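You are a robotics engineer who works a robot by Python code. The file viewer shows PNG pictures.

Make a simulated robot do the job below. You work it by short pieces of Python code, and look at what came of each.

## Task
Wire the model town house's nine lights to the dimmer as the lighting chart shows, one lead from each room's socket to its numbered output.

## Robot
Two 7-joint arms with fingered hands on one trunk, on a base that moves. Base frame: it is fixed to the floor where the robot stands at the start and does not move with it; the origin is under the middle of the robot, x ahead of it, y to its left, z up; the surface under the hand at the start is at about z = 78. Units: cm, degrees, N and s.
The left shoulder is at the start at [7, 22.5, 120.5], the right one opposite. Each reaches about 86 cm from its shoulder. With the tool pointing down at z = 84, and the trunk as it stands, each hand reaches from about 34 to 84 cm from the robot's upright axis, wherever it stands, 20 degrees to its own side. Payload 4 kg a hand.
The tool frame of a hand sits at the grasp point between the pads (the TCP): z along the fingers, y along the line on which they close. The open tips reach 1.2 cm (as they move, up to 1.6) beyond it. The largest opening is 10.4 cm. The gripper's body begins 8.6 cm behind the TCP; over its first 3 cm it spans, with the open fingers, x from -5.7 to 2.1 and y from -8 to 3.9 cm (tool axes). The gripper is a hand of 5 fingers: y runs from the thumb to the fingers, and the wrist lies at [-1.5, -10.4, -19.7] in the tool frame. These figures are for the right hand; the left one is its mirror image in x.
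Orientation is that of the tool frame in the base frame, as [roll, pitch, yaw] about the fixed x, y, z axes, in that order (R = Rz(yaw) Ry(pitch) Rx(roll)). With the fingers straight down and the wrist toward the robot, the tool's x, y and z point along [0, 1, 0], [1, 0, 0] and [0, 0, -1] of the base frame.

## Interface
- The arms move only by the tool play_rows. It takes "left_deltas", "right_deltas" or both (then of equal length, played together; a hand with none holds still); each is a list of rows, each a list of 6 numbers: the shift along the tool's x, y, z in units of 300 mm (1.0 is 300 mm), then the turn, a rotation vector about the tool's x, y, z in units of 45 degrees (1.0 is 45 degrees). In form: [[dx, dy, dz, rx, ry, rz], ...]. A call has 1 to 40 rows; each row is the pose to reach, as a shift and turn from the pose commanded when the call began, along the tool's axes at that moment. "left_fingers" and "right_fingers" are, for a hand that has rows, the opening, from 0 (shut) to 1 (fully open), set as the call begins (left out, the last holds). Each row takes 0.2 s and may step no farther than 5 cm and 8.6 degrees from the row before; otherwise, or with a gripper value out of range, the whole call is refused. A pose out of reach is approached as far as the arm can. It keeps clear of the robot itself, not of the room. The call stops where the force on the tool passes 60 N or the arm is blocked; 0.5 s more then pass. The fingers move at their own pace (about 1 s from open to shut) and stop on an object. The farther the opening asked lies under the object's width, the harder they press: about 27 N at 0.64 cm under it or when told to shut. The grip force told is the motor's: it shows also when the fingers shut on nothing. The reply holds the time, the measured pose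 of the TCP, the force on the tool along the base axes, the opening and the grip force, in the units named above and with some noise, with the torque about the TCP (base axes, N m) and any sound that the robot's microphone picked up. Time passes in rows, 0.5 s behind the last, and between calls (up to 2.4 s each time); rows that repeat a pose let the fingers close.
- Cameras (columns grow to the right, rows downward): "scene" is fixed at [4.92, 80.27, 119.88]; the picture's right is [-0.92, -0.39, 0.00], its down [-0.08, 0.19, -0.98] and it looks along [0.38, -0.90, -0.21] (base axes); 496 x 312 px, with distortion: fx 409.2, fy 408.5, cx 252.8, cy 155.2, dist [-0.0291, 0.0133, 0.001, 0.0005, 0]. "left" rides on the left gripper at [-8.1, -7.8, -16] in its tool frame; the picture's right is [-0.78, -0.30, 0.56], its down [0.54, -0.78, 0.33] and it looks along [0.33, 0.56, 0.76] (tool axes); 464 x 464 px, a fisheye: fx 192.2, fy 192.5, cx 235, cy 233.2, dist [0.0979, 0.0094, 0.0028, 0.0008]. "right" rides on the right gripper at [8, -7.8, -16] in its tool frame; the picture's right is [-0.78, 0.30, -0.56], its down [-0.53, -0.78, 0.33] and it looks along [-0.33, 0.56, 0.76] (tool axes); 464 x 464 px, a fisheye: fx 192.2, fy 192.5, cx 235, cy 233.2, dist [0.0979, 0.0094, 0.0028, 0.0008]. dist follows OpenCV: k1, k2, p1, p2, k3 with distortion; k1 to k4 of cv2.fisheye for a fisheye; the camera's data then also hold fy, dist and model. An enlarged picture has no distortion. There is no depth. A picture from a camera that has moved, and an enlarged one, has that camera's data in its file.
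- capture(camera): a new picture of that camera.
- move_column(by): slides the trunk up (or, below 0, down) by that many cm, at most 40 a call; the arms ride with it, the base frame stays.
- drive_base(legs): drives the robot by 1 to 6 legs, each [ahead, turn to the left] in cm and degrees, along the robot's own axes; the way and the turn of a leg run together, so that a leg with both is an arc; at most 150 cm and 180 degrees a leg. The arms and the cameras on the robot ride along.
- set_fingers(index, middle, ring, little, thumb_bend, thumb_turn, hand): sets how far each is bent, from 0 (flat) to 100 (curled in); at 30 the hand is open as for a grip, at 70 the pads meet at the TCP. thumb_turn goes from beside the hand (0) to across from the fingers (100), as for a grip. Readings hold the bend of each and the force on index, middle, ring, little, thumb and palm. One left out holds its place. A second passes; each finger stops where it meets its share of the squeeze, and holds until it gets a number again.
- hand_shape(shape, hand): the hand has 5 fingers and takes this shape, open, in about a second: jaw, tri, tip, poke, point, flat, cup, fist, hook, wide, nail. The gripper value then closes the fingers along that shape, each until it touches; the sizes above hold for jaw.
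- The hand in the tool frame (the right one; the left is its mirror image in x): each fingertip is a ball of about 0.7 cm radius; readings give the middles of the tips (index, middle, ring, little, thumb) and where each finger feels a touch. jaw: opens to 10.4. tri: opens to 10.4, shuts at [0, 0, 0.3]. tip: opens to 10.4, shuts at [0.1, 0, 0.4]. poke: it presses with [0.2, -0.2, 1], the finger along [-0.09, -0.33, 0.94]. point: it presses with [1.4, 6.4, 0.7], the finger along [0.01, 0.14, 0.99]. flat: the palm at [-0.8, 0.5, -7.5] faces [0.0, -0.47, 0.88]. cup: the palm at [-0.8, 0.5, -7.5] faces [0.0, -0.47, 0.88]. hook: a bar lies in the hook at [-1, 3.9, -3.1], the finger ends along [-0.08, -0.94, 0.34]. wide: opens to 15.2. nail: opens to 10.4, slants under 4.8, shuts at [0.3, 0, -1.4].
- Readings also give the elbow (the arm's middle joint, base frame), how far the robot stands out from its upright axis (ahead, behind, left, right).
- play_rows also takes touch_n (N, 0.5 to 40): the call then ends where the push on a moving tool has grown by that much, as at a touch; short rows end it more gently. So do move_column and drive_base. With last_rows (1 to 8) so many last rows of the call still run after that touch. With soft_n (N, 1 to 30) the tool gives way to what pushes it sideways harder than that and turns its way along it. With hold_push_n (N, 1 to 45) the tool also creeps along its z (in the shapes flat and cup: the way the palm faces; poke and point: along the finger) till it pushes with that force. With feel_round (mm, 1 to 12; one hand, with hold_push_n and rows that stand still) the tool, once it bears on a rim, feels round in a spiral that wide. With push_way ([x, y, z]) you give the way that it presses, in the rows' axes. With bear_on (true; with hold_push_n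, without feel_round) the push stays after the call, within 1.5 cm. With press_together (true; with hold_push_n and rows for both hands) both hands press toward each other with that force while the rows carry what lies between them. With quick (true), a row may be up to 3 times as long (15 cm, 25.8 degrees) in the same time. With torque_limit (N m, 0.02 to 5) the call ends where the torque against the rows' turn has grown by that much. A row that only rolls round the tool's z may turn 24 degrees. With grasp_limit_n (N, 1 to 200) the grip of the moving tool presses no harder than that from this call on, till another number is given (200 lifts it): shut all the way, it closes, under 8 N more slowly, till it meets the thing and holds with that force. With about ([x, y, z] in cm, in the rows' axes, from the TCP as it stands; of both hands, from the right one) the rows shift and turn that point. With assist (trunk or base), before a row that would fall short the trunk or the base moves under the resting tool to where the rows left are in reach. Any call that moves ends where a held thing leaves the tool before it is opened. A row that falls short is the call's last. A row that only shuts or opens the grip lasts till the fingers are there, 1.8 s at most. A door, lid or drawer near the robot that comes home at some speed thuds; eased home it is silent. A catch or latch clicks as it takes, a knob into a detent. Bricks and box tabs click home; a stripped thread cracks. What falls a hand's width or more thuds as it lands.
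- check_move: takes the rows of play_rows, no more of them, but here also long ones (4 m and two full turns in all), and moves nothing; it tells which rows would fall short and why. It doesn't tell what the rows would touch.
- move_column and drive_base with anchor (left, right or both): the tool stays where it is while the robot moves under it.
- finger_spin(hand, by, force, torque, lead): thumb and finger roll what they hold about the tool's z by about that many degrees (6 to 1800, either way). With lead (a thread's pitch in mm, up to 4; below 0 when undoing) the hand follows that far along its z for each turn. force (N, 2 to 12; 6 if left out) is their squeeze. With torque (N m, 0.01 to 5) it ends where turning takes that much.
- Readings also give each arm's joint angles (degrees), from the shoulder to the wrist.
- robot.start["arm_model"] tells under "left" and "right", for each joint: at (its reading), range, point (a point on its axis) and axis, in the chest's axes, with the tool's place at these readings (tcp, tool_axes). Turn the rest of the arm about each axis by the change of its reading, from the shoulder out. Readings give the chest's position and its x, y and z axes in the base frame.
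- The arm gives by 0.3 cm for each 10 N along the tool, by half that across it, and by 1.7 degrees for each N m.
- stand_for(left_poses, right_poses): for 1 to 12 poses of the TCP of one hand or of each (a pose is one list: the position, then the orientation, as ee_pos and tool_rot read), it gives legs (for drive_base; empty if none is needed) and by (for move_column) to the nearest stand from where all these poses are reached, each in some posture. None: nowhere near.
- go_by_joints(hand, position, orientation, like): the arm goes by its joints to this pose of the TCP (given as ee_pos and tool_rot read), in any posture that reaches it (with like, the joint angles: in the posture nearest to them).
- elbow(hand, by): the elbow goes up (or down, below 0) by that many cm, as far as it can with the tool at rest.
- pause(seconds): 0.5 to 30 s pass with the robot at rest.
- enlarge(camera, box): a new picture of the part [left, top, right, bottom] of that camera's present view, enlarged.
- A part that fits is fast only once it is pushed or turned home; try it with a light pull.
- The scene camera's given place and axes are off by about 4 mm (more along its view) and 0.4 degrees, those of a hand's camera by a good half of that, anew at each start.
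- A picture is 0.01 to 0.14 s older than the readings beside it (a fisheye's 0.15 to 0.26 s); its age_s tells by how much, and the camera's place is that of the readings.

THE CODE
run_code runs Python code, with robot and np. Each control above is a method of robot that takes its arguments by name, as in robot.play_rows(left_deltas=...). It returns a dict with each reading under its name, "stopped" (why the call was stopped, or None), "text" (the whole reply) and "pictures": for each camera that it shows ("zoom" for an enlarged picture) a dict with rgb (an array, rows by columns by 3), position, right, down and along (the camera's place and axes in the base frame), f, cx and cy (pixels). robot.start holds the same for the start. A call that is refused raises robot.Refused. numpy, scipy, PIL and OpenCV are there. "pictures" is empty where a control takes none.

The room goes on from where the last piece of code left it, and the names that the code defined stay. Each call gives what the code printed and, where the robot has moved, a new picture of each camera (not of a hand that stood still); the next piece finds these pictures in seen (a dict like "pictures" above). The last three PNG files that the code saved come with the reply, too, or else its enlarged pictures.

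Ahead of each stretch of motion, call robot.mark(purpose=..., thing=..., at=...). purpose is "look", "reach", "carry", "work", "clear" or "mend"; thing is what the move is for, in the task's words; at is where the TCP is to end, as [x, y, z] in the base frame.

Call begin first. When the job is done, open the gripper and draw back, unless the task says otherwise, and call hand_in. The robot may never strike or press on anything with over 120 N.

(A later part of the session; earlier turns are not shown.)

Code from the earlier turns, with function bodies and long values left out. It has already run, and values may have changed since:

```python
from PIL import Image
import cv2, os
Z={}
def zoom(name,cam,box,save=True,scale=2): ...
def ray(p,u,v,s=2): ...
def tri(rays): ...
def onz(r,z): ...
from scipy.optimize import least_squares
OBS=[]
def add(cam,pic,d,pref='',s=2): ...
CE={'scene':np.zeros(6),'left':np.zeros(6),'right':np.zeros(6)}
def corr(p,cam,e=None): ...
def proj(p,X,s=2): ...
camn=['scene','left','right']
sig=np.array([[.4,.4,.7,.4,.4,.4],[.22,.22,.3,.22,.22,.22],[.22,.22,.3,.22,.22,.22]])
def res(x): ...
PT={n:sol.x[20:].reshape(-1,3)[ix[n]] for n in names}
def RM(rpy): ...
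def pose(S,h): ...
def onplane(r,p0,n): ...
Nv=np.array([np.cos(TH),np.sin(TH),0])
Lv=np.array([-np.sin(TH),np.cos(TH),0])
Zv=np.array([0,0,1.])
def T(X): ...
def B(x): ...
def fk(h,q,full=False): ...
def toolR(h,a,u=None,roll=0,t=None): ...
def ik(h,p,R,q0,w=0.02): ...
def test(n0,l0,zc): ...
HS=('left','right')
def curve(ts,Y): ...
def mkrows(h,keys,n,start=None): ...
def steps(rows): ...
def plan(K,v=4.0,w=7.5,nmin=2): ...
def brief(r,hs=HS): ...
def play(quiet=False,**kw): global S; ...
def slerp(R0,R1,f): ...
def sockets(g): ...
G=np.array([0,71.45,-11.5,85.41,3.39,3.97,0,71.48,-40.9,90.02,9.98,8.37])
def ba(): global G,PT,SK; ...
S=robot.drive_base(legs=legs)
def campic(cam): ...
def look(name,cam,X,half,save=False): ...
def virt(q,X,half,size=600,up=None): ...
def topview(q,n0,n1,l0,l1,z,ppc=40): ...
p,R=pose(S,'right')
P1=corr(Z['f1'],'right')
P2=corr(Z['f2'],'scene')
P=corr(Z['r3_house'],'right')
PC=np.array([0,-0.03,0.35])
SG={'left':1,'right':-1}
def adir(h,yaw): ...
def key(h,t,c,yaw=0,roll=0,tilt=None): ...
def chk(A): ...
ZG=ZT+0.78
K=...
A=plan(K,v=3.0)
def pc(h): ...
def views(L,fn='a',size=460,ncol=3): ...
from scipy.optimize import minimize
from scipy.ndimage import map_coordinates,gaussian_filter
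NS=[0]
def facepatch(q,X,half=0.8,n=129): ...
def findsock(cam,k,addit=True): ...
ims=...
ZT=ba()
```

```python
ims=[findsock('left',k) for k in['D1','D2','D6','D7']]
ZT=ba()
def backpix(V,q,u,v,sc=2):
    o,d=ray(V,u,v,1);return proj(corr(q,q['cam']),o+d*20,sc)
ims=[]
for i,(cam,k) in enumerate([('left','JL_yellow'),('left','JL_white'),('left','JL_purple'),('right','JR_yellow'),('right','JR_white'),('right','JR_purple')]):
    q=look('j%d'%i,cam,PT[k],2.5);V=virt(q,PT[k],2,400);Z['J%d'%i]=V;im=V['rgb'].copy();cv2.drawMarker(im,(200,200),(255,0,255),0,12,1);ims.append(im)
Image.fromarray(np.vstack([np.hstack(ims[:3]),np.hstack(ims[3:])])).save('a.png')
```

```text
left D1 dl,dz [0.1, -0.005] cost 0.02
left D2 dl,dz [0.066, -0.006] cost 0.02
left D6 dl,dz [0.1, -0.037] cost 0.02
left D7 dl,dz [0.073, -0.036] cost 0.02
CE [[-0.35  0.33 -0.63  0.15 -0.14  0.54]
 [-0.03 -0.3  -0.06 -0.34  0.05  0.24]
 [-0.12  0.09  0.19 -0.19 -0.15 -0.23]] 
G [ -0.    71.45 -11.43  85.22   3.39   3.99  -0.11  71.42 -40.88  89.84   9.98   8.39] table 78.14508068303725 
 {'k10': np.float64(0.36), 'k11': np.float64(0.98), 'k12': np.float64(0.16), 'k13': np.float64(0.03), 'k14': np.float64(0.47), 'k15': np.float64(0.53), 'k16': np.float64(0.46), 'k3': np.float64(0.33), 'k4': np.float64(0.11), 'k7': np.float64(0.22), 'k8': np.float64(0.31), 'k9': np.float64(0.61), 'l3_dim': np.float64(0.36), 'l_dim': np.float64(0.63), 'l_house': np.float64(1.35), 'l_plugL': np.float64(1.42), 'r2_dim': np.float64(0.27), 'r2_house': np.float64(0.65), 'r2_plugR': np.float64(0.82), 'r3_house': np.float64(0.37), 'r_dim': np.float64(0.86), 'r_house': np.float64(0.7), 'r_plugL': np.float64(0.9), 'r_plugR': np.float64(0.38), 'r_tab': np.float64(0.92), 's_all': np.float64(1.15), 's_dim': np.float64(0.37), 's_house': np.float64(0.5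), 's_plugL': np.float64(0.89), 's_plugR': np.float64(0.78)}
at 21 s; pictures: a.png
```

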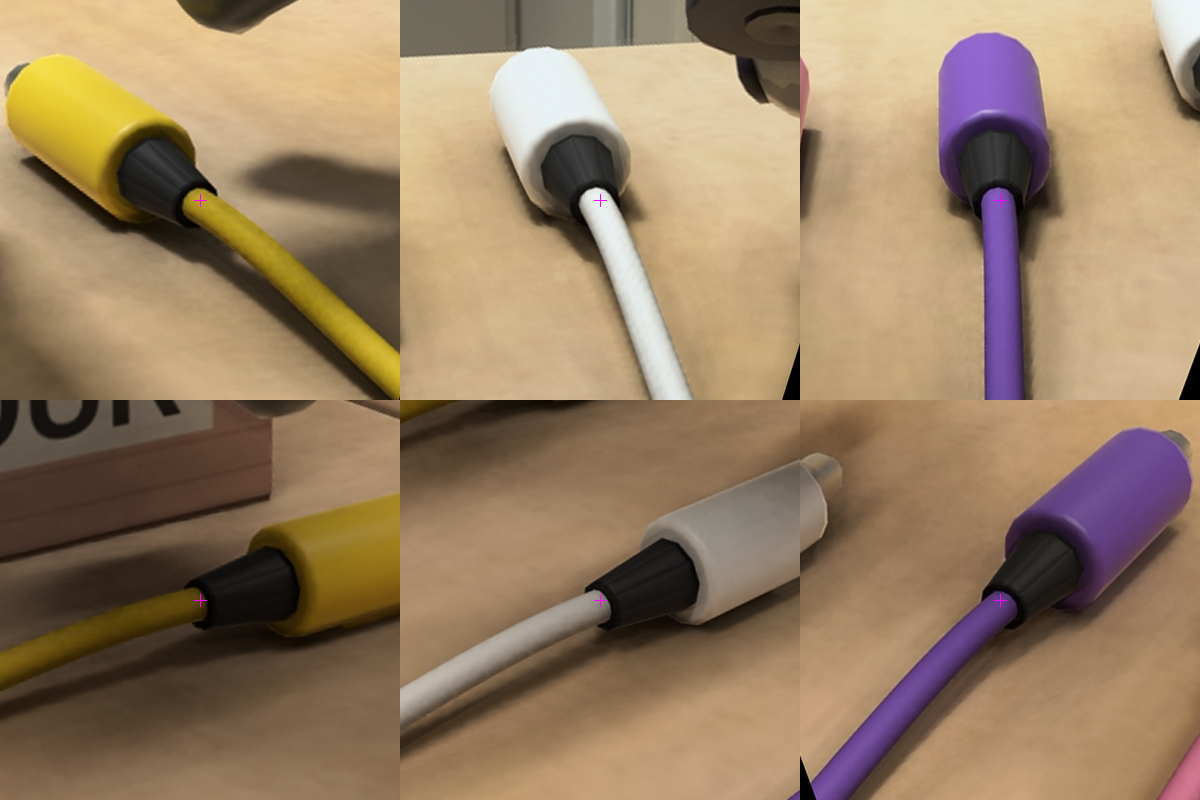

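```python
for k in ['JL_yellow','JR_yellow','JL_white','JR_white']:print(k,T(PT[k]))
print(T(pc('left')),T(pc('right')))
K={'left':[key('left',1,[66.5,3.7,78.6])],'right':[key('right',1,[66.55,-55.4,78.6],20)]}
A=plan(K,v=0.45)
robot.mark(purpose='reach',thing='plugs of the yellow lead',at=K['right'][-1][1].tolist())
play(**A,touch_n=2.5)
print(T(pc('left')),T(pc('right')),S['left_finger forces'],S['right_finger forces'])
for h in HS:
    p,R=pose(S,h);print(h,T(p+np.array(S[h+'_fingertips'])[[0,4]]@R.T))
views([('left',pc('left'),5),('right',pc('right'),5),('scene',pc('left'),7),('scene',pc('right'),8)],ncol=2)
```

```text
JL_yellow [66.99  1.87 78.73]
JR_yellow [ 67.91 -52.26  78.7 ]
JL_white [61.93  4.57 78.73]
JR_white [ 62.4  -49.58  78.72]
[66.37  3.71 80.52] [ 66.56 -55.35  80.54]
t 23.2 stopped: stopped in row 7 (left hand): the force on the tool changed by as much as was asked; the commanded pose now lies on the row's line, as far along as the tool got
  left T [66.47  3.64 79.15] rot [180.0, -45.7, 80.6] F [-0.25 -1.56  1.  ] w 2.94 g 0.1 q [78.6, 29.2, -122.4, 79.9, 28.8, -77.4, 69.1]
  right T [ 66.42 -55.22  79.  ] rot [179.8, 46.2, 100.4] F [ 1.05 -0.84  0.7 ] w 4.69 g 0.0 q [78.0, 31.5, -121.9, 85.0, 13.7, -63.1, 60.3]
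  > left_touch: [[-0.28, 2.46, 1.29], -, -, -, [-0.31, -2.56, 1.26]]
  > right_touch: [[0.27, 3.48, 1.14], -, -, -, [0.3, -3.54, 1.17]]
  > left joints allow a turn about the tool's z of: [110.0, -80.0]
  > right joints allow a turn about the tool's z of: [110.0, -120.0]
  > stopped in row 7 (left hand): the force on the tool changed by as much as was asked; the commanded pose now lies on the row's line, as far along as the tool got
[66.44  3.89 78.91] [ 66.48 -55.47  78.76] [0.8, 0.0, 0.1, 0.0, 0.9, 0.1] [0.4, 0.0, 0.0, 0.0, 0.5, 0.0]
left [[68.68  3.89 78.84]
 [64.14  3.97 79.01]]
right [[ 69.44 -54.46  78.77]
 [ 63.54 -56.57  78.82]]
at 23 s; pictures: scene, right, left, a.png
```

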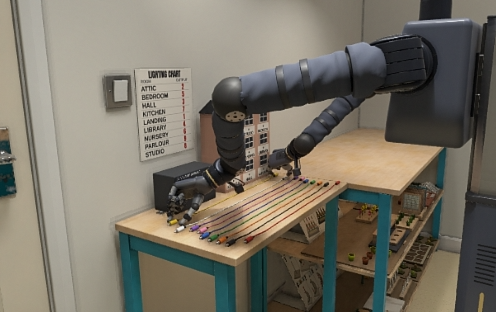

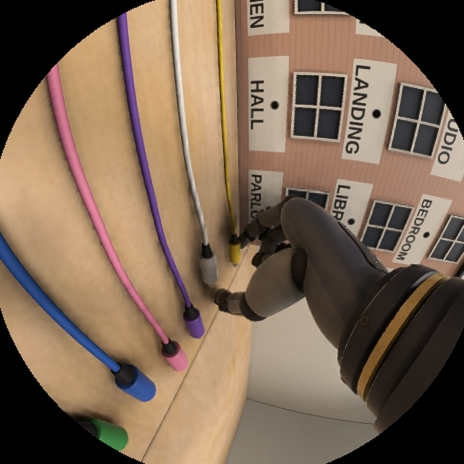

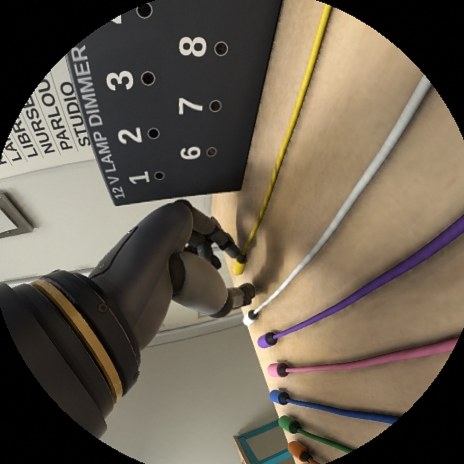

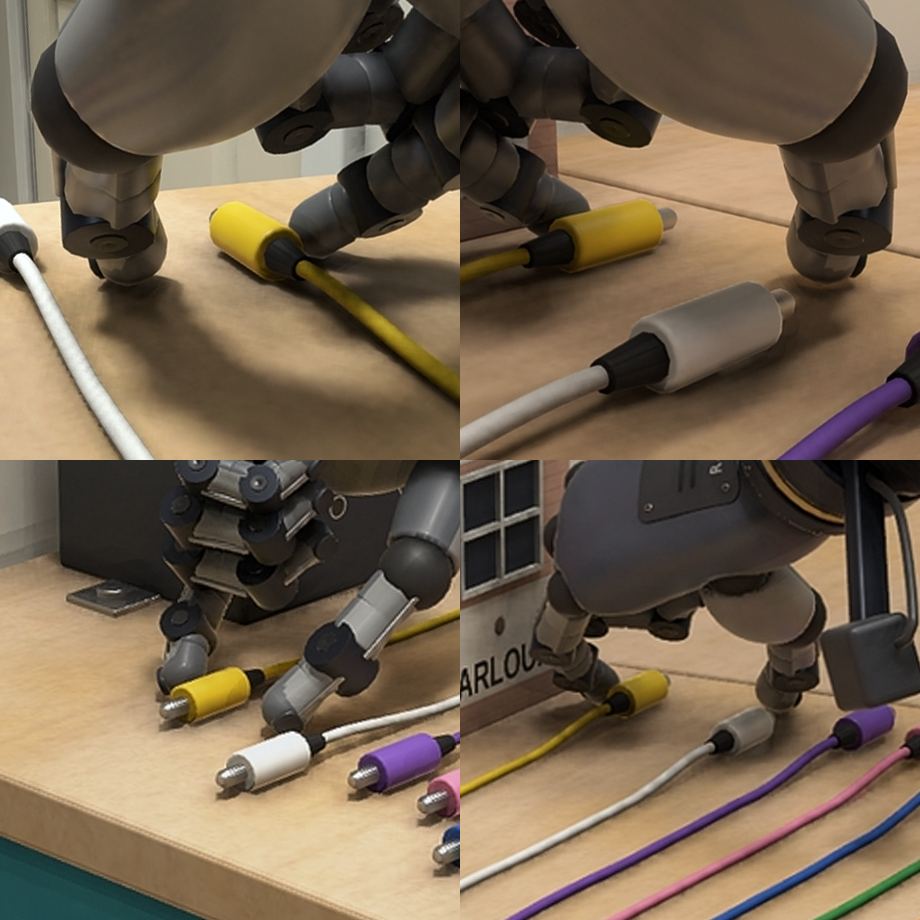

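```python
ZT=78.03;ZP=ZT+0.57
K={'right':[key('right',1,[65.9,-54.35,78.92],0)]}
A=plan(K,v=0.6,w=6)
robot.mark(purpose='reach',thing='right plug of the yellow lead',at=K['right'][-1][1].tolist())
play(**A,right_fingers=0.215)
print(T(pc('left')),T(pc('right')),S['left_finger forces'],S['right_finger forces'])
for h in HS:
    p,R=pose(S,h);print(h,T(p+np.array(S[h+'_fingertips'])[[0,4]]@R.T))
views([('right',pc('right'),4),('scene',pc('right'),7)],ncol=2)
Image.fromarray(topview(Z['v0'],62,71,-59,-50,ZP,60)).save('b.png')
```

```text
t 25.1 stopped: stopped in row 5 (right hand): the held thing left the tool; the commanded pose is now the measured one
  left T [66.46  3.64 79.18] rot [180.0, -45.7, 80.5] F [-0.2  -0.03  1.7 ] w 3.1 g 0.2 q [78.7, 29.2, -122.4, 80.0, 28.9, -77.5, 69.0]
  right T [ 65.88 -53.96  79.12] rot [-179.5, 45.7, 80.9] F [0.05 0.31 0.4 ] w 2.15 g 0.0 q [74.6, 23.0, -115.0, 75.3, 25.8, -78.1, 62.4]
  > left_touch: [-, -, -, -, [-0.43, -2.5, 1.14]]
  > right joints allow a turn about the tool's z of: [70.0, -100.0]
  > stopped in row 5 (right hand): the held thing left the tool; the commanded pose is now the measured one
[66.43  3.89 78.94] [ 65.85 -54.22  78.88] [0.0, 0.1, 0.0, 0.0, 1.1, 0.1] [0.1, 0.1, 0.0, 0.0, 0.0, 0.0]
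left [[68.67  3.88 78.87]
 [64.3   3.77 79.05]]
right [[ 67.77 -54.2   78.85]
 [ 63.93 -54.19  78.87]]
at 25 s; pictures: scene, right, a.png, b.png
```

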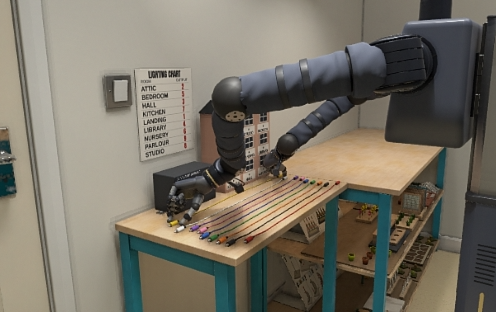

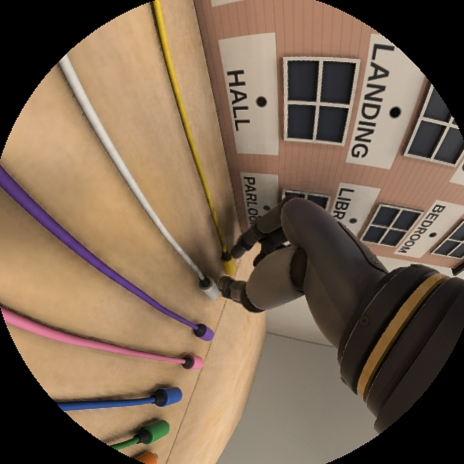

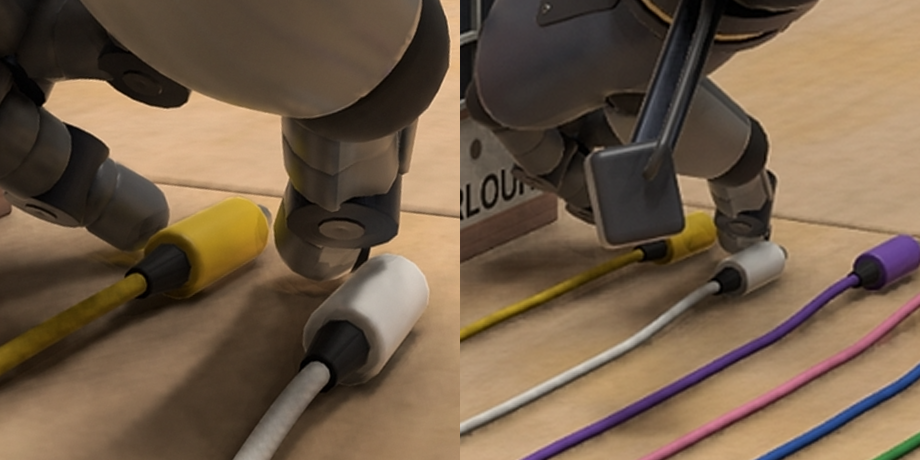

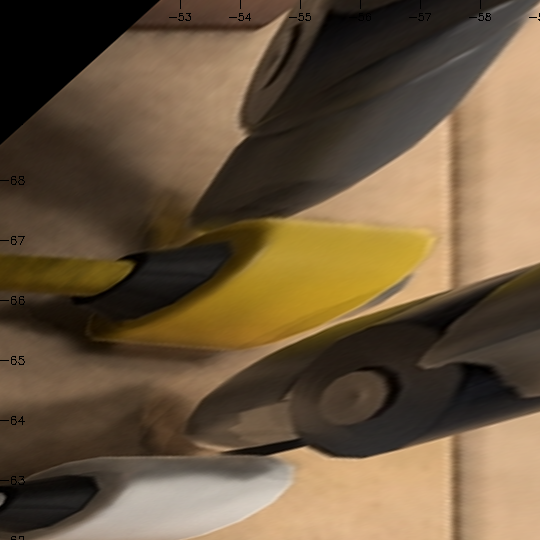

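```python
K={'left':[key('left',1,[66.55,3.85,78.92])],'right':[key('right',1,[66.05,-54.25,78.9],0)]}
A=plan(K,nmin=3)
robot.mark(purpose='reach',thing='plugs of the yellow lead',at=K['right'][-1][1].tolist())
play(**A,left_fingers=0,right_fingers=0)
def tips():
    for h in HS:
        p,R=pose(S,h);f=np.array(S[h+'_fingertips'])[[0,4]];print(h,'pc',T(pc(h)),'tips',f.tolist(),'ff',S[h+'_finger forces'],'bend',S[h+'_bend'])
tips()
views([('left',pc('left'),3.5),('right',pc('right'),3.5),('scene',pc('left'),4.5),('scene',pc('right'),6)],ncol=2)
```

```text
t 26.2 stopped: None
  left T [66.77  3.42 79.17] rot [179.7, -46.2, 80.8] F [ 1.96 -0.18  3.1 ] w 0.29 g 9.2 q [78.6, 28.8, -122.4, 79.3, 28.9, -77.5, 68.6]
  right T [ 66.23 -54.11  79.32] rot [-179.8, 46.0, 80.7] F [0.15 0.94 2.8 ] w 0.58 g 26.2 q [74.6, 22.7, -115.1, 74.8, 25.5, -78.2, 62.4]
  > left_touch: [[-0.15, 1.15, 0.93], -, -, -, [-0.09, -0.55, 0.59]]
  > right_touch: [[0.15, 0.36, 0.37], -, -, -, [0.05, -0.65, 0.43]]
  > left joints allow a turn about the tool's z of: [110.0, -80.0]
  > right joints allow a turn about the tool's z of: [70.0, -100.0]
left pc [66.75  3.67 78.93] tips [[-0.06, 1.19, 0.57], [-0.09, -1.22, 0.35]] ff [3.6, 0.0, 0.0, 0.1, 1.4, 0.0] bend [63.0, 93.0, 95.0, 96.0, 68.0, 100.0]
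right pc [ 66.2  -54.36  79.08] tips [[0.13, 0.84, 0.39], [0.08, -1.1, 0.38]] ff [15.8, 0.1, 0.0, 0.0, 15.5, 0.0] bend [69.0, 94.0, 97.0, 97.0, 67.0, 100.0]
at 26 s; pictures: scene, right, left, a.png
```

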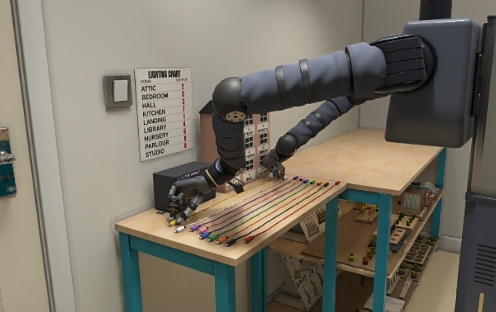

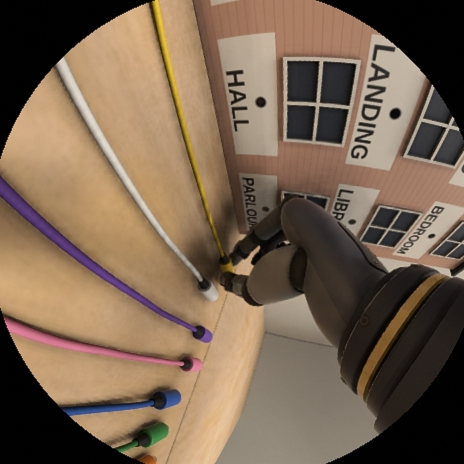

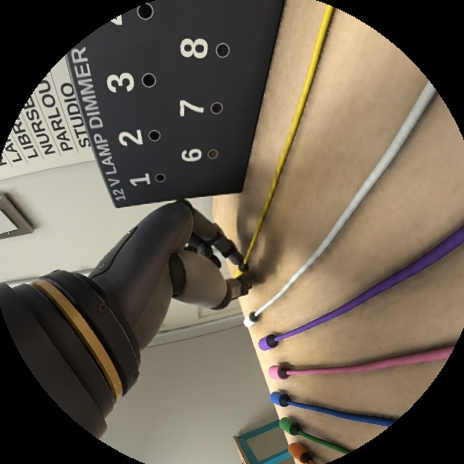

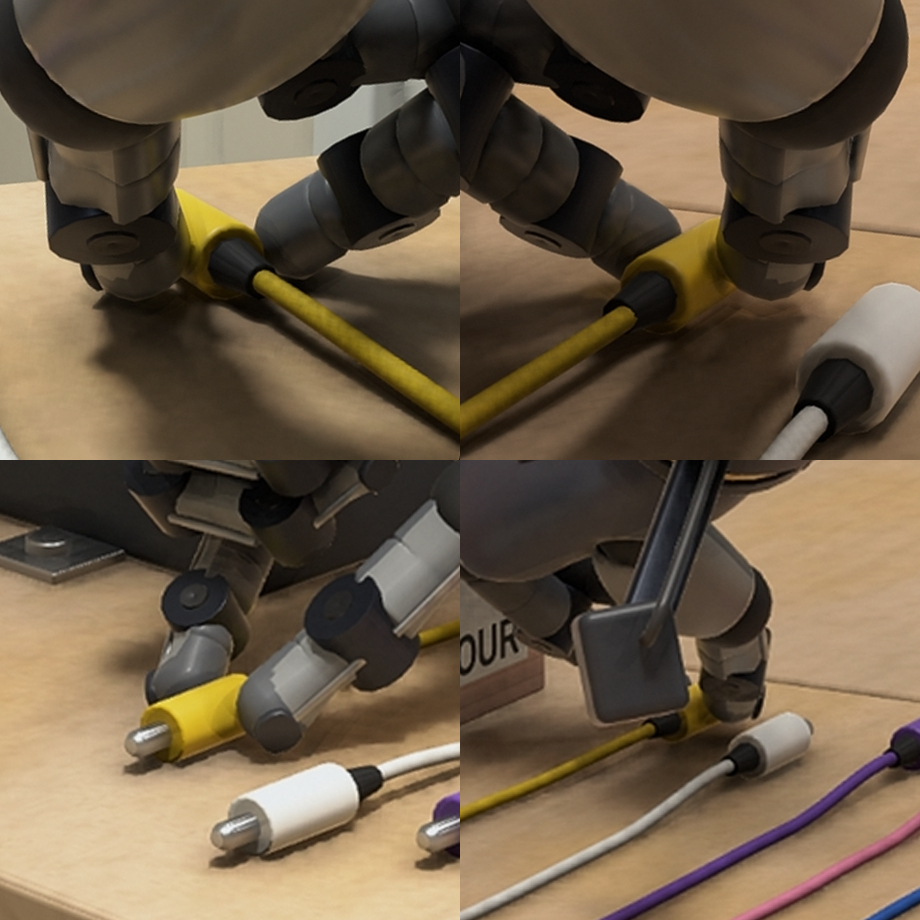

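```python
r=robot.capture(camera='left');print(r['text']);print(list(r))
S=robot.pause(seconds=0.5);brief(S);tips()
views([('left',pc('left'),2.5),('right',pc('right'),2.5),('scene',pc('left'),4.5),('scene',pc('right'),6)],ncol=2)
```

```text
taken
['stopped', 'text', 'taken', 'pictures']
t 26.7 stopped: None
  left T [66.69  3.65 79.17] rot [179.9, -46.3, 80.8] F [0.72 0.53 3.3 ] w 0.31 g 27.0 q [78.6, 28.8, -122.4, 79.3, 28.9, -77.6, 68.6]
  right T [ 65.98 -54.16  79.21] rot [-179.7, 46.0, 80.8] F [-0.1   0.59 -0.4 ] w 0.39 g 0.1 q [74.5, 22.7, -115.1, 74.8, 25.5, -78.2, 62.4]
  > left_touch: [[-0.29, 0.51, 0.55], -, -, -, [0.01, -0.62, 0.39]]
left pc [66.66  3.9  78.93] tips [[-0.09, 0.88, 0.42], [0.08, -1.04, 0.2]] ff [26.5, 0.1, 0.0, 0.1, 25.1, 0.0] bend [67.0, 95.0, 97.0, 98.0, 68.0, 100.0]
right pc [ 65.95 -54.41  78.97] tips [[0.43, -0.97, -0.39], [-0.56, 0.36, -0.43]] ff [0.1, 0.0, 0.0, 0.0, 0.0, 0.0] bend [76.0, 97.0, 99.0, 100.0, 71.0, 100.0]
at 27 s; pictures: scene, right, a.png
```

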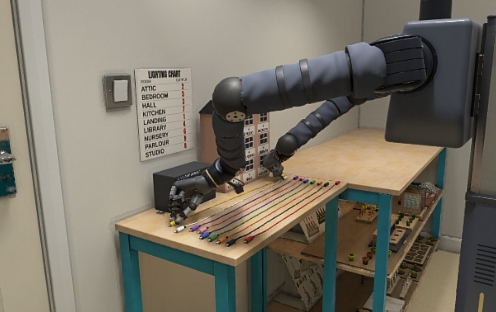

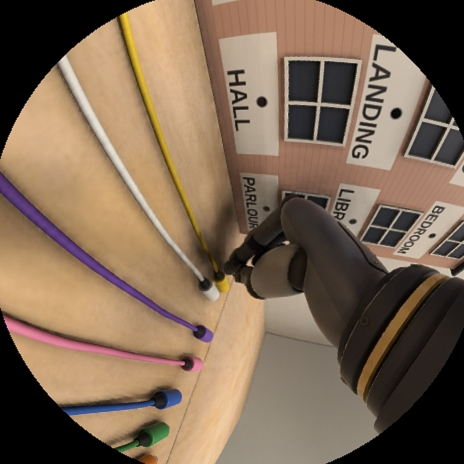

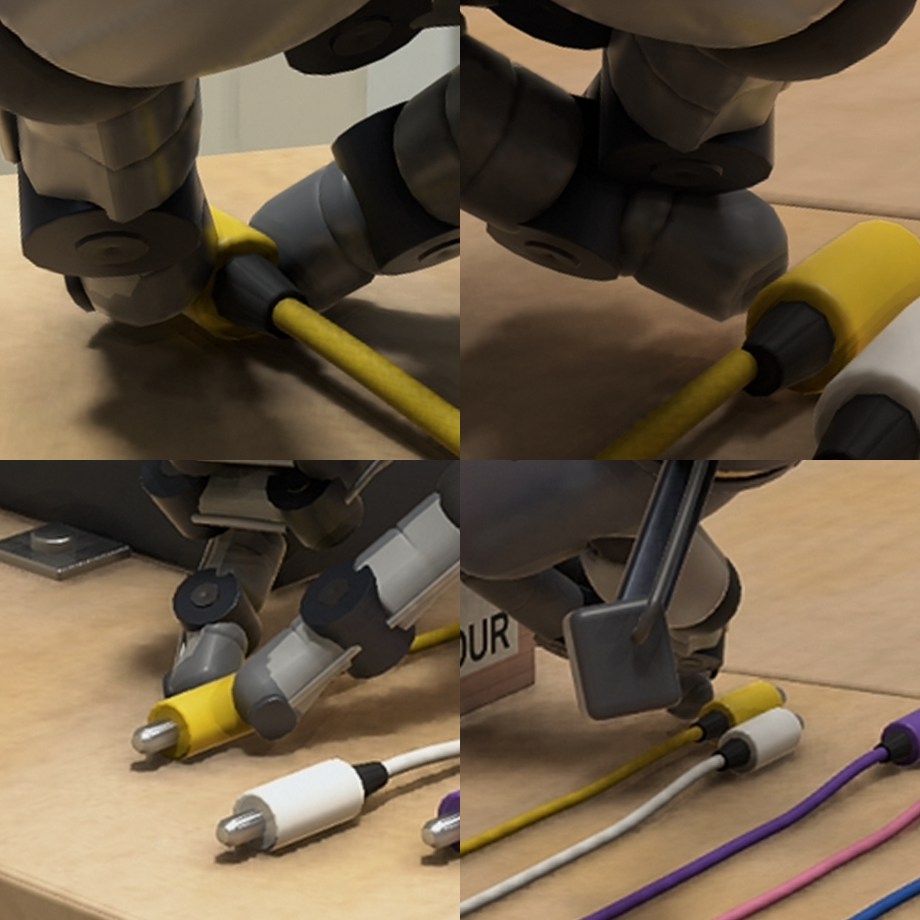

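```python
DIM=dict(R=0.57,Lb=2.4,r1=0.40,r2=0.24,Lr=1.0,rp=0.27,Lp=1.0)
def contour(c,a,o,D=DIM):
    """model edge points seen from o. c: middle of the body, a: pin direction. returns points, tangents, labels"""
    a=a/np.linalg.norm(a);v=o-c;va=v@a;vp=v-va*a;dp=np.linalg.norm(vp);e1=vp/dp;e2=np.cross(a,e1)
    R,Lb,r1,r2,Lr,rp,Lp=[D[k] for k in('R','Lb','r1','r2','Lr','rp','Lp')];hb=Lb/2
    P=[];Tn=[];Lab=[]
    def circ(s,r,ph,lab):
        for f in ph:
            P.append(c+a*s+r*(np.cos(f)*e1+np.sin(f)*e2));Tn.append(-np.sin(f)*e1+np.cos(f)*e2);Lab.append(lab)
    def side(s0,ra,s1,rb,n,lab):
        k=(rb-ra)/(s1-s0);rv=ra+k*(va-s0);f=np.arccos(np.clip(rv/dp,-1,1))
        for sg in(1,-1):
            u=np.cos(f)*e1+sg*np.sin(f)*e2
            for w in (np.arange(n)+.5)/n:
                P.append(c+a*(s0+w*(s1-s0))+(ra+w*(rb-ra))*u);t=a+k*u;Tn.append(t/np.linalg.norm(t));Lab.append(lab)
        return f
    side(-hb+.1,R,hb-.1,R,12,'side')
    fr=side(-hb-Lr,r2,-hb,r1,5,'relief')
    side(hb,rp,hb+Lp-rp,rp,4,'pin')
    near=np.linspace(-1.3,1.3,9);far=near+np.pi
    if va<0:
        circ(hb-.03,R-.02,near,'front');circ(-hb+.03,R-.02,far,'rear');circ(-hb,r1,np.linspace(-fr,fr,11)[1:-1],'base');circ(-hb-Lr,r2,far[1::2],'rend')
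    else:
        circ(-hb+.03,R-.02,near,'rear');circ(hb-.03,R-.02,far,'front');circ(-hb-Lr,r2,near[1::2],'rend')
    tc=c+a*(hb+Lp-rp);w=(o-tc)/np.linalg.norm(o-tc);ax=a-(a@w)*w;ax/=np.linalg.norm(ax);ay=np.cross(w,ax)
    for f in np.linspace(-1.3,1.3,7):P.append(tc+rp*(np.cos(f)*ax+np.sin(f)*ay));Tn.append(-np.sin(f)*ax+np.cos(f)*ay);Lab.append('tip')
    P=np.array(P);Tn=np.array(Tn);Lab=np.array(Lab)
    # self occlusion
    ts=np.linspace(0.12,4,45);d=o-P;d/=np.linalg.norm(d,axis=1)[:,None]
    Q=P[:,None]+d[:,None]*ts[None,:,None]-c;s=Q@a;rr=np.linalg.norm(Q-s[...,None]*a,axis=2)
    rad=np.where(abs(s)<hb-.03,R,np.where((s<0)&(s>-hb-Lr),r1+(r2-r1)*(-s-hb)/Lr,np.where((s>0)&(s<hb+Lp),rp,np.where((s<0)&(s>-hb-Lr-2),0.17,0))))
    vis=~(rr<rad-0.035).any(1)
    return P,Tn,Lab,vis
def fingercaps(S_,h):
    """rough capsules of thumb and index in the base frame"""
    p,R=pose(S_,h);f=np.array(S_[h+'_fingertips']);m=1 if h=='right' else -1
    i=f[0];t=f[4];w=np.clip((i[1]-0.8)/5,0,1)
    dip=i+np.array([0.05*m,1.25-1.7*w,-1.0-0.5*w]);pip=np.array([0.4*m,4.0+0.7*min(1,2*w),-2.9-0.6*w]);ip=t+np.array([0,-0.8+1.3*w,-2.05]);mcp=np.array([0,-3.0-0.8*w,-5.2])
    C=[(i,dip,0.68),(dip,pip,0.85),(pip,np.array([0.7*m,3.1,-7.9]),0.95),(t,ip,0.8),(ip+[.5,0,0],ip-[.5,0,0],0.9),(ip,mcp,0.95),(mcp,np.array([0,-3.2,-9.5]),1.6)]
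    return [(p+R@x,p+R@y,r) for x,y,r in C]
def occl(P,o,caps):
    ts=np.linspace(0.0,1,160)**2;Q=P[:,None]+(o-P)[:,None]*ts[None,:,None];out=np.zeros(len(P),bool)
    for x,y,r in caps:
        d=y-x;u=np.clip((Q-x)@d/(d@d),0,1);out|=(np.linalg.norm(Q-x-u[...,None]*d,axis=2)<r).any(1)
    return out
def fitplug(qs,c,a,caps=(),flat=False,freed=False,rng=(0.25,0.15,0.08,0.05,0.04),prior=(1.0,15.),fn=None,size=460,zfix=None,ret=None):
    global DIM
    c=np.array(c,float);a=np.array(a,float);a/=np.linalg.norm(a);c0=c.copy();a0=a.copy()
    Vs=[virt(q,c,3.0,size) for q in qs];ppc=size/6.
    Im=[gaussian_filter(cv2.cvtColor(V['rgb'],cv2.COLOR_RGB2LAB).astype(float)*[1,1.5,1.5],(1,1,0)) for V in Vs]
    b1=np.cross(Zv,a0);b1/=np.linalg.norm(b1);b2=np.cross(a0,b1);dk=list(DIM)
    x=np.r_[np.zeros(5),[DIM[k] for k in dk] if freed else []]
    def un(x):
        aa=a0+np.radians(x[3])*b1+np.radians(x[4])*b2
        return c0+x[:3],aa/np.linalg.norm(aa),(dict(zip(dk,x[5:])) if freed else DIM)
    for rg in rng:
        M=[];c,a,D=un(x)
        for V,I in zip(Vs,Im):
            o=V['position'];P,Tn,Lab,vis=contour(c,a,o,D);vis&=~occl(P,o,caps)
            uv=proj(V,P,1);t=proj(V,P+0.01*Tn,1)-uv;t/=np.linalg.norm(t,axis=1)[:,None]+1e-9;n=np.c_[-t[:,1],t[:,0]]
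            ss=np.arange(-rg*ppc,rg*ppc+.01,0.5);g=0
            def smp(s_,k):
                q=uv[:,None]+n[:,None]*s_[None,:,None]+k*t[:,None]
                return np.stack([map_coordinates(I[...,ch],[q[...,1],q[...,0]],order=1,mode='nearest') for ch in range(3)],-1)
            g=np.linalg.norm(sum(smp(ss+1,k)-smp(ss-1,k) for k in(-2,0,2))/3,axis=2)
            j=(np.sqrt(g)*np.exp(-0.5*(ss/(rg*ppc*1.1))**2)).argmax(1);gs=g[np.arange(len(j)),j]
            ok=vis&(gs>2.0)&(j>0)&(j<len(ss)-1)
            dist=np.linalg.norm(o-c);sg_=(0.012+dist*0.00022)*ppc
            M.append((uv+n*ss[j][:,None],n,ok,np.clip(gs/8,0.3,1)/sg_,vis))
        def res(x):
            c,a,D=un(x);r=[x[:3]/prior[0],x[3:5]/prior[1]]
            if flat:r.append([(c[2]-(ZP if zfix is None else zfix))/0.02,a[2]/0.006])
            for V,(e,n,ok,w,_) in zip(Vs,M):
                P=contour(c,a,V['position'],D)[0]
                if len(P)!=len(e):P=np.resize(P,(len(e),3))
                r.append((((proj(V,P,1)-e)*n).sum(1)*w)[ok])
            return np.concatenate(r)
        s=least_squares(res,x,loss='cauchy',f_scale=1.5 if rg<0.1 else 3,max_nfev=8);x=s.x
    c,a,D=un(x);ims=[]
    for V,(e,n,ok,w,vis) in zip(Vs,M):
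        im=V['rgb'].copy();P=contour(c,a,V['position'],D)[0];uv=proj(V,P,1)
        for u,k,vv in zip(uv,ok,vis):
            if vv:cv2.circle(im,(int(u[0]*8),int(u[1]*8)),11,(0,255,255) if k else(255,0,255),-1,cv2.LINE_AA,3)
        ims.append(im)
    try:sd=np.sqrt(np.diag(np.linalg.inv(s.jac.T@s.jac)))[:5]
    except:sd=np.zeros(5)
    if fn:Image.fromarray(np.hstack(ims)).save(fn+'.png')
    return dict(c=c,a=a,D=D,ims=ims,sd=sd,n=[int(m[2].sum()) for m in M],rms=float(np.median(np.abs(s.fun))))
def showfit(f,name=''):
    a=T(f['a']);print(name,'c',T(f['c']),'az %.1f el %.1f'%(np.degrees(np.arctan2(a[1],a[0])),np.degrees(np.arcsin(a[2]))),'sd',f['sd'],f['n'],'%.2f'%f['rms'])
qs=[look('p1','left',B([61.93,6.8,ZP]),3.5),look('p2','scene',B([61.93,6.8,ZP]),4.5),Z['l3_p']];Z['l3_p']['cam']='left'
f=fitplug(qs,B([61.93,6.77,ZP]),Lv,freed=True,fn='a');showfit(f);print(f['D'])
qs=[look('p1','right',B([59.2,-54.5,ZP]),3.5),look('p2','scene',B([59.2,-54.5,ZP]),4.5),Z['r3_p']]
f=fitplug(qs,B([59.2,-54.45,ZP]),-Lv,freed=True,fn='b');showfit(f);print(f['D'])
qs=[look('p1','left',B([56.45,4.1,ZP]),3.5),look('p2','scene',B([56.45,4.1,ZP]),4.5),Z['l3_p']]
f=fitplug(qs,B([56.45,4.15,ZP]),Lv,freed=True,fn='c');showfit(f);print(f['D'])
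```

```text
c [62.06  6.73 78.54] az 87.4 el -0.8 sd [0.01 0.01 0.01 0.22 0.28] [45, 56, 69] 0.33
{'R': np.float64(0.6591317763684058), 'Lb': np.float64(2.356003877795351), 'r1': np.float64(0.41980740189943133), 'r2': np.float64(0.33974851717060084), 'Lr': np.float64(0.8395266565101742), 'rp': np.float64(0.2584408329938106), 'Lp': np.float64(1.0384419167857681)}
 c [ 59.32 -54.62  78.46] az -90.3 el 0.5 sd [0.   0.01 0.01 0.17 0.26] [60, 52, 64] 0.32
{'R': np.float64(0.5913511193349236), 'Lb': np.float64(2.422005542625664), 'r1': np.float64(0.5545787652407111), 'r2': np.float64(0.18953987792349908), 'Lr': np.float64(1.041596087917916), 'rp': np.float64(0.2354580876030901), 'Lp': np.float64(0.9123998753824157)}
 c [56.56  4.11 78.64] az 89.7 el -0.3 sd [0.   0.01 0.   0.15 0.22] [52, 56, 69] 0.33
{'R': np.float64(0.5874887236176769), 'Lb': np.float64(2.386773632929102), 'r1': np.float64(0.3740541135646491), 'r2': np.float64(0.3472011785685851), 'Lr': np.float64(0.7873675927581983), 'rp': np.float64(0.26947065128368003), 'Lp': np.float64(0.8941195177343995)}
at 27 s; pictures: a.png, b.png, c.png
```

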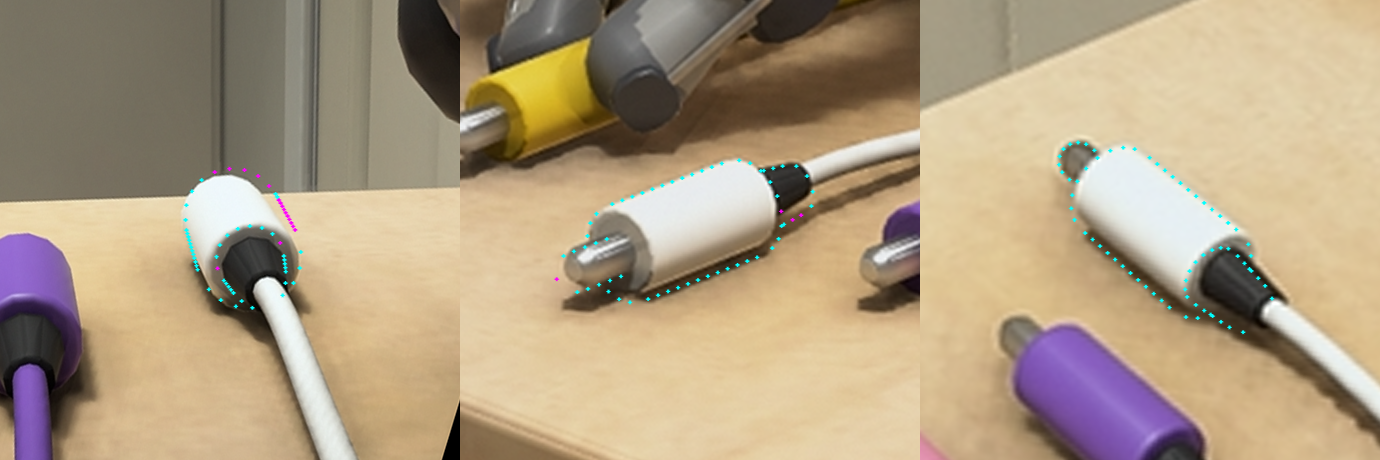

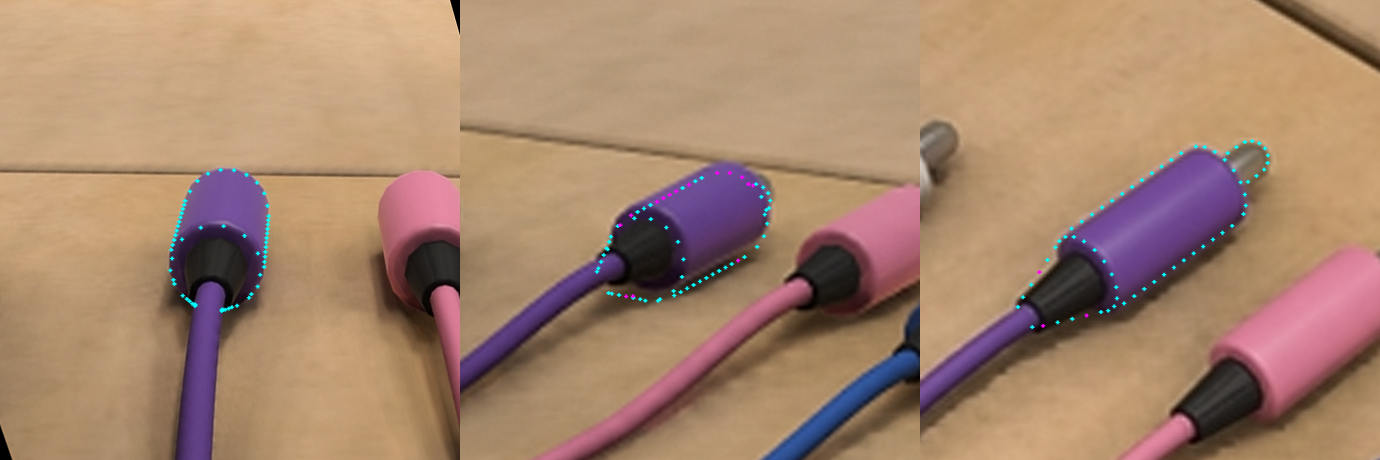

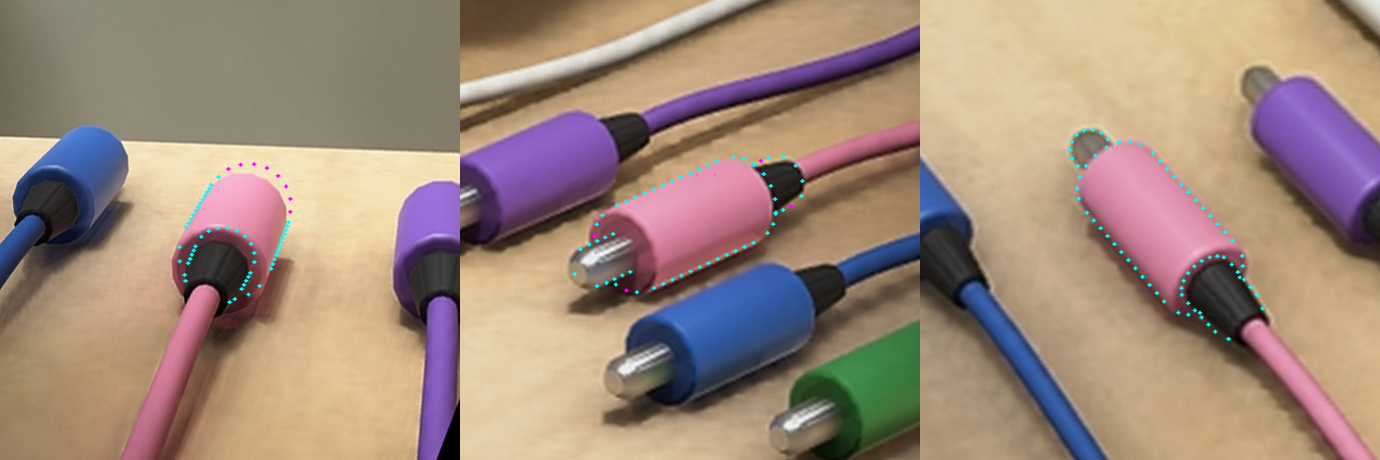

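```python
DIM=dict(R=0.58,Lb=2.4,r1=0.41,r2=0.25,Lr=1.0,rp=0.26,Lp=0.95)
ZT=78.03;ZP=78.61
def feat(rgb):
    x=np.log(gaussian_filter(rgb.astype(float),(0.8,0.8,0))+10)
    return np.stack([x[...,0]-x[...,1],x[...,2]-x[...,1],x.mean(2)],-1)
def fitplug(qs,c,a,caps=(),flat=False,freed=False,rng=(0.3,0.2,0.1,0.06,0.04),prior=(1.0,15.),fn=None,size=400,lum=0.25,extra=None,half=2.8):
    c=np.array(c,float);a=np.array(a,float);a/=np.linalg.norm(a);c0=c.copy();a0=a.copy()
    Vs=[virt(q,c,half,size) for q in qs];ppc=size/2/half
    Im=[feat(V['rgb']) for V in Vs]
    b1=np.cross(Zv,a0);b1/=np.linalg.norm(b1);b2=np.cross(a0,b1);dk=list(DIM)
    x=np.r_[np.zeros(5),[DIM[k] for k in dk] if freed else []]
    def un(x):
        aa=a0+np.radians(x[3])*b1+np.radians(x[4])*b2
        return c0+x[:3],aa/np.linalg.norm(aa),(dict(zip(dk,x[5:])) if freed else DIM)
    def at(I,q):return np.stack([map_coordinates(I[...,ch],[q[...,1],q[...,0]],order=1,mode='nearest') for ch in range(3)],-1)
    for rg in rng:
        M=[];c,a,D=un(x);hb=D['Lb']/2
        for V,I in zip(Vs,Im):
            o=V['position'];P,Tn,Lab,vis=contour(c,a,o,D);vis&=~occl(P,o,caps)
            uv=proj(V,P,1);t=proj(V,P+0.01*Tn,1)-uv;t/=np.linalg.norm(t,axis=1)[:,None]+1e-9;n=np.c_[-t[:,1],t[:,0]]
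            cls=np.where(np.isin(Lab,['side','front','rear']),0,np.where(np.isin(Lab,['pin','tip']),2,1))
            ctr=proj(V,np.array([c,c-a*(hb+D['Lr']/2),c+a*(hb+D['Lp']/2)]),1)[cls]
            n*=np.sign(((uv-ctr)*n).sum(1))[:,None]
            v=o-c;e1=v-(v@a)*a;e1/=np.linalg.norm(e1);e2=np.cross(a,e1)
            ref=[]
            for s0,s1,r in[(-hb+.15,hb-.15,D['R']),(-hb-.7,-hb-.1,.34),(hb+.4,hb+.8,D['rp'])]:
                Q=np.array([c+a*s_+r*(np.cos(f)*e1+np.sin(f)*e2) for s_ in np.linspace(s0,s1,9) for f in np.linspace(-1.1,1.1,7)])
                k=~occl(Q,o,caps);Q=Q[k] if k.sum()>3 else Q
                ref.append(np.median(at(I,proj(V,Q,1)),0))
            ref=np.array(ref)[cls];W=np.array([[1,1,lum],[1.2,1.2,.7],[2,2,.2]])[cls]
            ss=np.arange(-rg*ppc-4,rg*ppc+4.01,0.5)
            F=sum(at(I,uv[:,None]+n[:,None]*ss[None,:,None]+k*t[:,None]) for k in(-2,0,2))/3
            d=np.linalg.norm((F-ref[:,None])*W[:,None],axis=2);d=np.tanh(d/0.6)
            cs=np.cumsum(d,1);m=len(ss);ii=np.arange(8,m-8)
            inn=(cs[:,ii-1]-cs[:,ii-7])/6;out=(cs[:,ii+6]-cs[:,ii])/6
            g=out-inn;sc=g*(1.15-inn)*np.exp(-0.5*(ss[ii]/(rg*ppc*1.3))**2)
            j=sc.argmax(1);ar=np.arange(len(j));gs=g[ar,j]
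            ok=vis&(gs>0.1)&(j>0)&(j<len(ii)-1)
            sg_=(0.012+np.linalg.norm(o-c)*0.0004)*ppc
            M.append((uv+n*ss[ii][j][:,None],n,ok,np.clip(gs/0.4,0.3,1)/sg_,vis))
        def res(x):
            c,a,D=un(x);r=[x[:3]/prior[0],x[3:5]/prior[1]]
            if flat:r.append([(c[2]-ZP)/0.02]*3+[a[2]/0.006]*3)
            if extra:r.append(extra(c,a))
            for V,(e,n,ok,w,_) in zip(Vs,M):
                P=contour(c,a,V['position'],D)[0]
                if len(P)!=len(e):P=np.resize(P,(len(e),3))
                r.append((((proj(V,P,1)-e)*n).sum(1)*w)[ok])
            return np.concatenate(r)
        s=least_squares(res,x,loss='cauchy',f_scale=1.5 if rg<0.1 else 4,max_nfev=8);x=s.x
    c,a,D=un(x);ims=[]
    for V,(e,n,ok,w,vis) in zip(Vs,M):
        im=V['rgb'].copy();P=contour(c,a,V['position'],D)[0];uv=proj(V,P,1)
        if im.mean()<80:im=(255*(im/255.)**0.65).astype(np.uint8)
        for u,k,vv in zip(uv,ok,vis):
            if vv:cv2.circle(im,(int(u[0]*8),int(u[1]*8)),10,(0,255,255) if k else(255,0,255),-1,cv2.LINE_AA,3)
        ims.append(im)
    try:sd=np.sqrt(np.diag(np.linalg.inv(s.jac.T@s.jac)))[:5]
    except:sd=np.zeros(5)
    if fn:Image.fromarray(np.hstack(ims)).save(fn+'.png')
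    return dict(c=c,a=a,D=D,ims=ims,sd=sd,n=[int(m[2].sum()) for m in M],rms=float(np.median(np.abs(s.fun))))
# close-range joint observations read from the earlier views
for i,(cam,k,uv) in enumerate([('left','JL_yellow',(199,205)),('left','JL_white',(597,204)),('left','JL_purple',(999,204)),('right','JR_yellow',(195,603)),('right','JR_white',(597,605)),('right','JR_purple',(1001,606))]):
    V=Z['J%d'%i];q=Z['j%d'%i];o,d=ray(V,uv[0]%400,uv[1]%400,1);u=proj(corr(q,cam),o+d*20,1);OBS.append((k,cam,'j%d'%i,u[0],u[1],1))
import inspect
def ba(zt0=78.03):
    global G,PT,SK
    sk=sockets(G)
    free=sorted({o[0] for o in OBS if o[0] not in sk and sum(q[0]==o[0] for q in OBS)>1})
    X0=np.array([PT[n] for n in free])
    pics=sorted({o[2] for o in OBS})
    by={p:[o for o in OBS if o[2]==p and(o[0] in sk or o[0] in free)] for p in pics}
    kf=lambda p:tuple(np.round(np.array(Z[p]['position'])/0.5))
    views=sorted({kf(p) for p in pics});vi={p:views.index(kf(p)) for p in pics}
    nv=len(views);sv=np.array([.03,.03,.03,.08,.08,.08])
    PP={}
    for p,oo in by.items():
        M=np.array([Z[p]['right'],Z[p]['down'],Z[p]['along']],float).T;U,_,Vt=np.linalg.svd(M)
        PP[p]=(U@Vt,np.array([o[3:5] for o in oo]),np.array([0.8 if o[0] in sk else(1.5 if o[0][0]=='J' else 3) for o in oo]))
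    def res(x,det=False):
        E=x[:18].reshape(3,6);g=x[18:30];zt=x[30];V=x[31:31+6*nv].reshape(-1,6);X=dict(zip(free,x[31+6*nv:].reshape(-1,3)));X.update(sockets(g))
        r=[(E/sig).ravel(),(V/sv).ravel(),[(zt-zt0)/0.04]];D={}
        for p,oo in by.items():
            e=E[camn.index(oo[0][1])]+V[vi[p]];M,uv,w=PP[p];q=Z[p];s=oo[0][5]
            d=(np.array([X[o[0]] for o in oo])-q['position']-M@e[:3])@(M@cv2.Rodrigues(np.radians(e[3:]))[0])
            e=(d[:,:2]/d[:,2:]*q['f']+[q['cx'],q['cy']]+0.5)*s-0.5-uv
            r.append((e/w[:,None]).ravel())
            if det:D[p]=float(np.round(np.sqrt((e**2).mean()),1))
        r.append([(X[n][2]-zt-0.58)/0.06 for n in free if n[:2] in('JL','JR')])
        r.append([(X[n][2]-zt)/0.15 for n in free if n in('TFL','TFR','DBR','DBL','HBL','HBR')])
        return (D,X) if det else np.concatenate(r)
    s=least_squares(res,np.r_[np.concatenate([CE[c] for c in camn]),G,zt0,np.zeros(6*nv),X0.ravel()],loss='soft_l1',max_nfev=12)
    for i,c in enumerate(camn):CE[c]=s.x[6*i:6*i+6]
    G=s.x[18:30];D,PT=res(s.x,True);SK=sockets(G)
    print('CE',s.x[:18].reshape(3,6),'\nG',G,'table %.2f'%s.x[30],{k:v for k,v in D.items() if v>1.2})
ba()
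F=[]
for cam,c,a,l3 in[('left',[61.95,6.75,ZP],Lv,'l3_p'),('right',[59.2,-54.45,ZP],-Lv,'r3_p')]:
    qs=[look('p1',cam,B(c),3.5),look('p2','scene',B(c),4.5),Z[l3]]
    f=fitplug(qs,B(c),a,freed=True);showfit(f);print({k:round(float(v),2) for k,v in f['D'].items()});F.append(np.hstack(f['ims']))
Image.fromarray(np.vstack(F)).save('a.png')
```

```text
CE [[-0.34  0.35 -0.65  0.15 -0.14  0.56]
 [-0.04 -0.29 -0.06 -0.37  0.05  0.26]
 [-0.12  0.11  0.17 -0.18 -0.15 -0.23]] 
G [ -0.01  71.44 -11.42  85.23   3.39   3.99  -0.11  71.41 -40.88  89.84   9.98   8.39] table 78.11 {'k11': 1.3, 'l_house': 1.4, 'l_plugL': 1.4, 'r_plugL': 1.4}
 c [62.    6.75 78.53] az 90.7 el -1.0 sd [0.01 0.03 0.02 0.49 0.58] [50, 19, 20] 0.23
{'R': 0.59, 'Lb': 2.45, 'r1': 0.33, 'r2': 0.3, 'Lr': 0.75, 'rp': 0.05, 'Lp': 0.73}
 c [ 59.29 -54.56  78.48] az -90.3 el 1.0 sd [0.   0.01 0.01 0.22 0.45] [62, 14, 53] 0.22
{'R': 0.57, 'Lb': 2.49, 'r1': 0.39, 'r2': 0.32, 'Lr': 0.46, 'rp': 0.23, 'Lp': 0.87}
at 27 s; pictures: a.png
```

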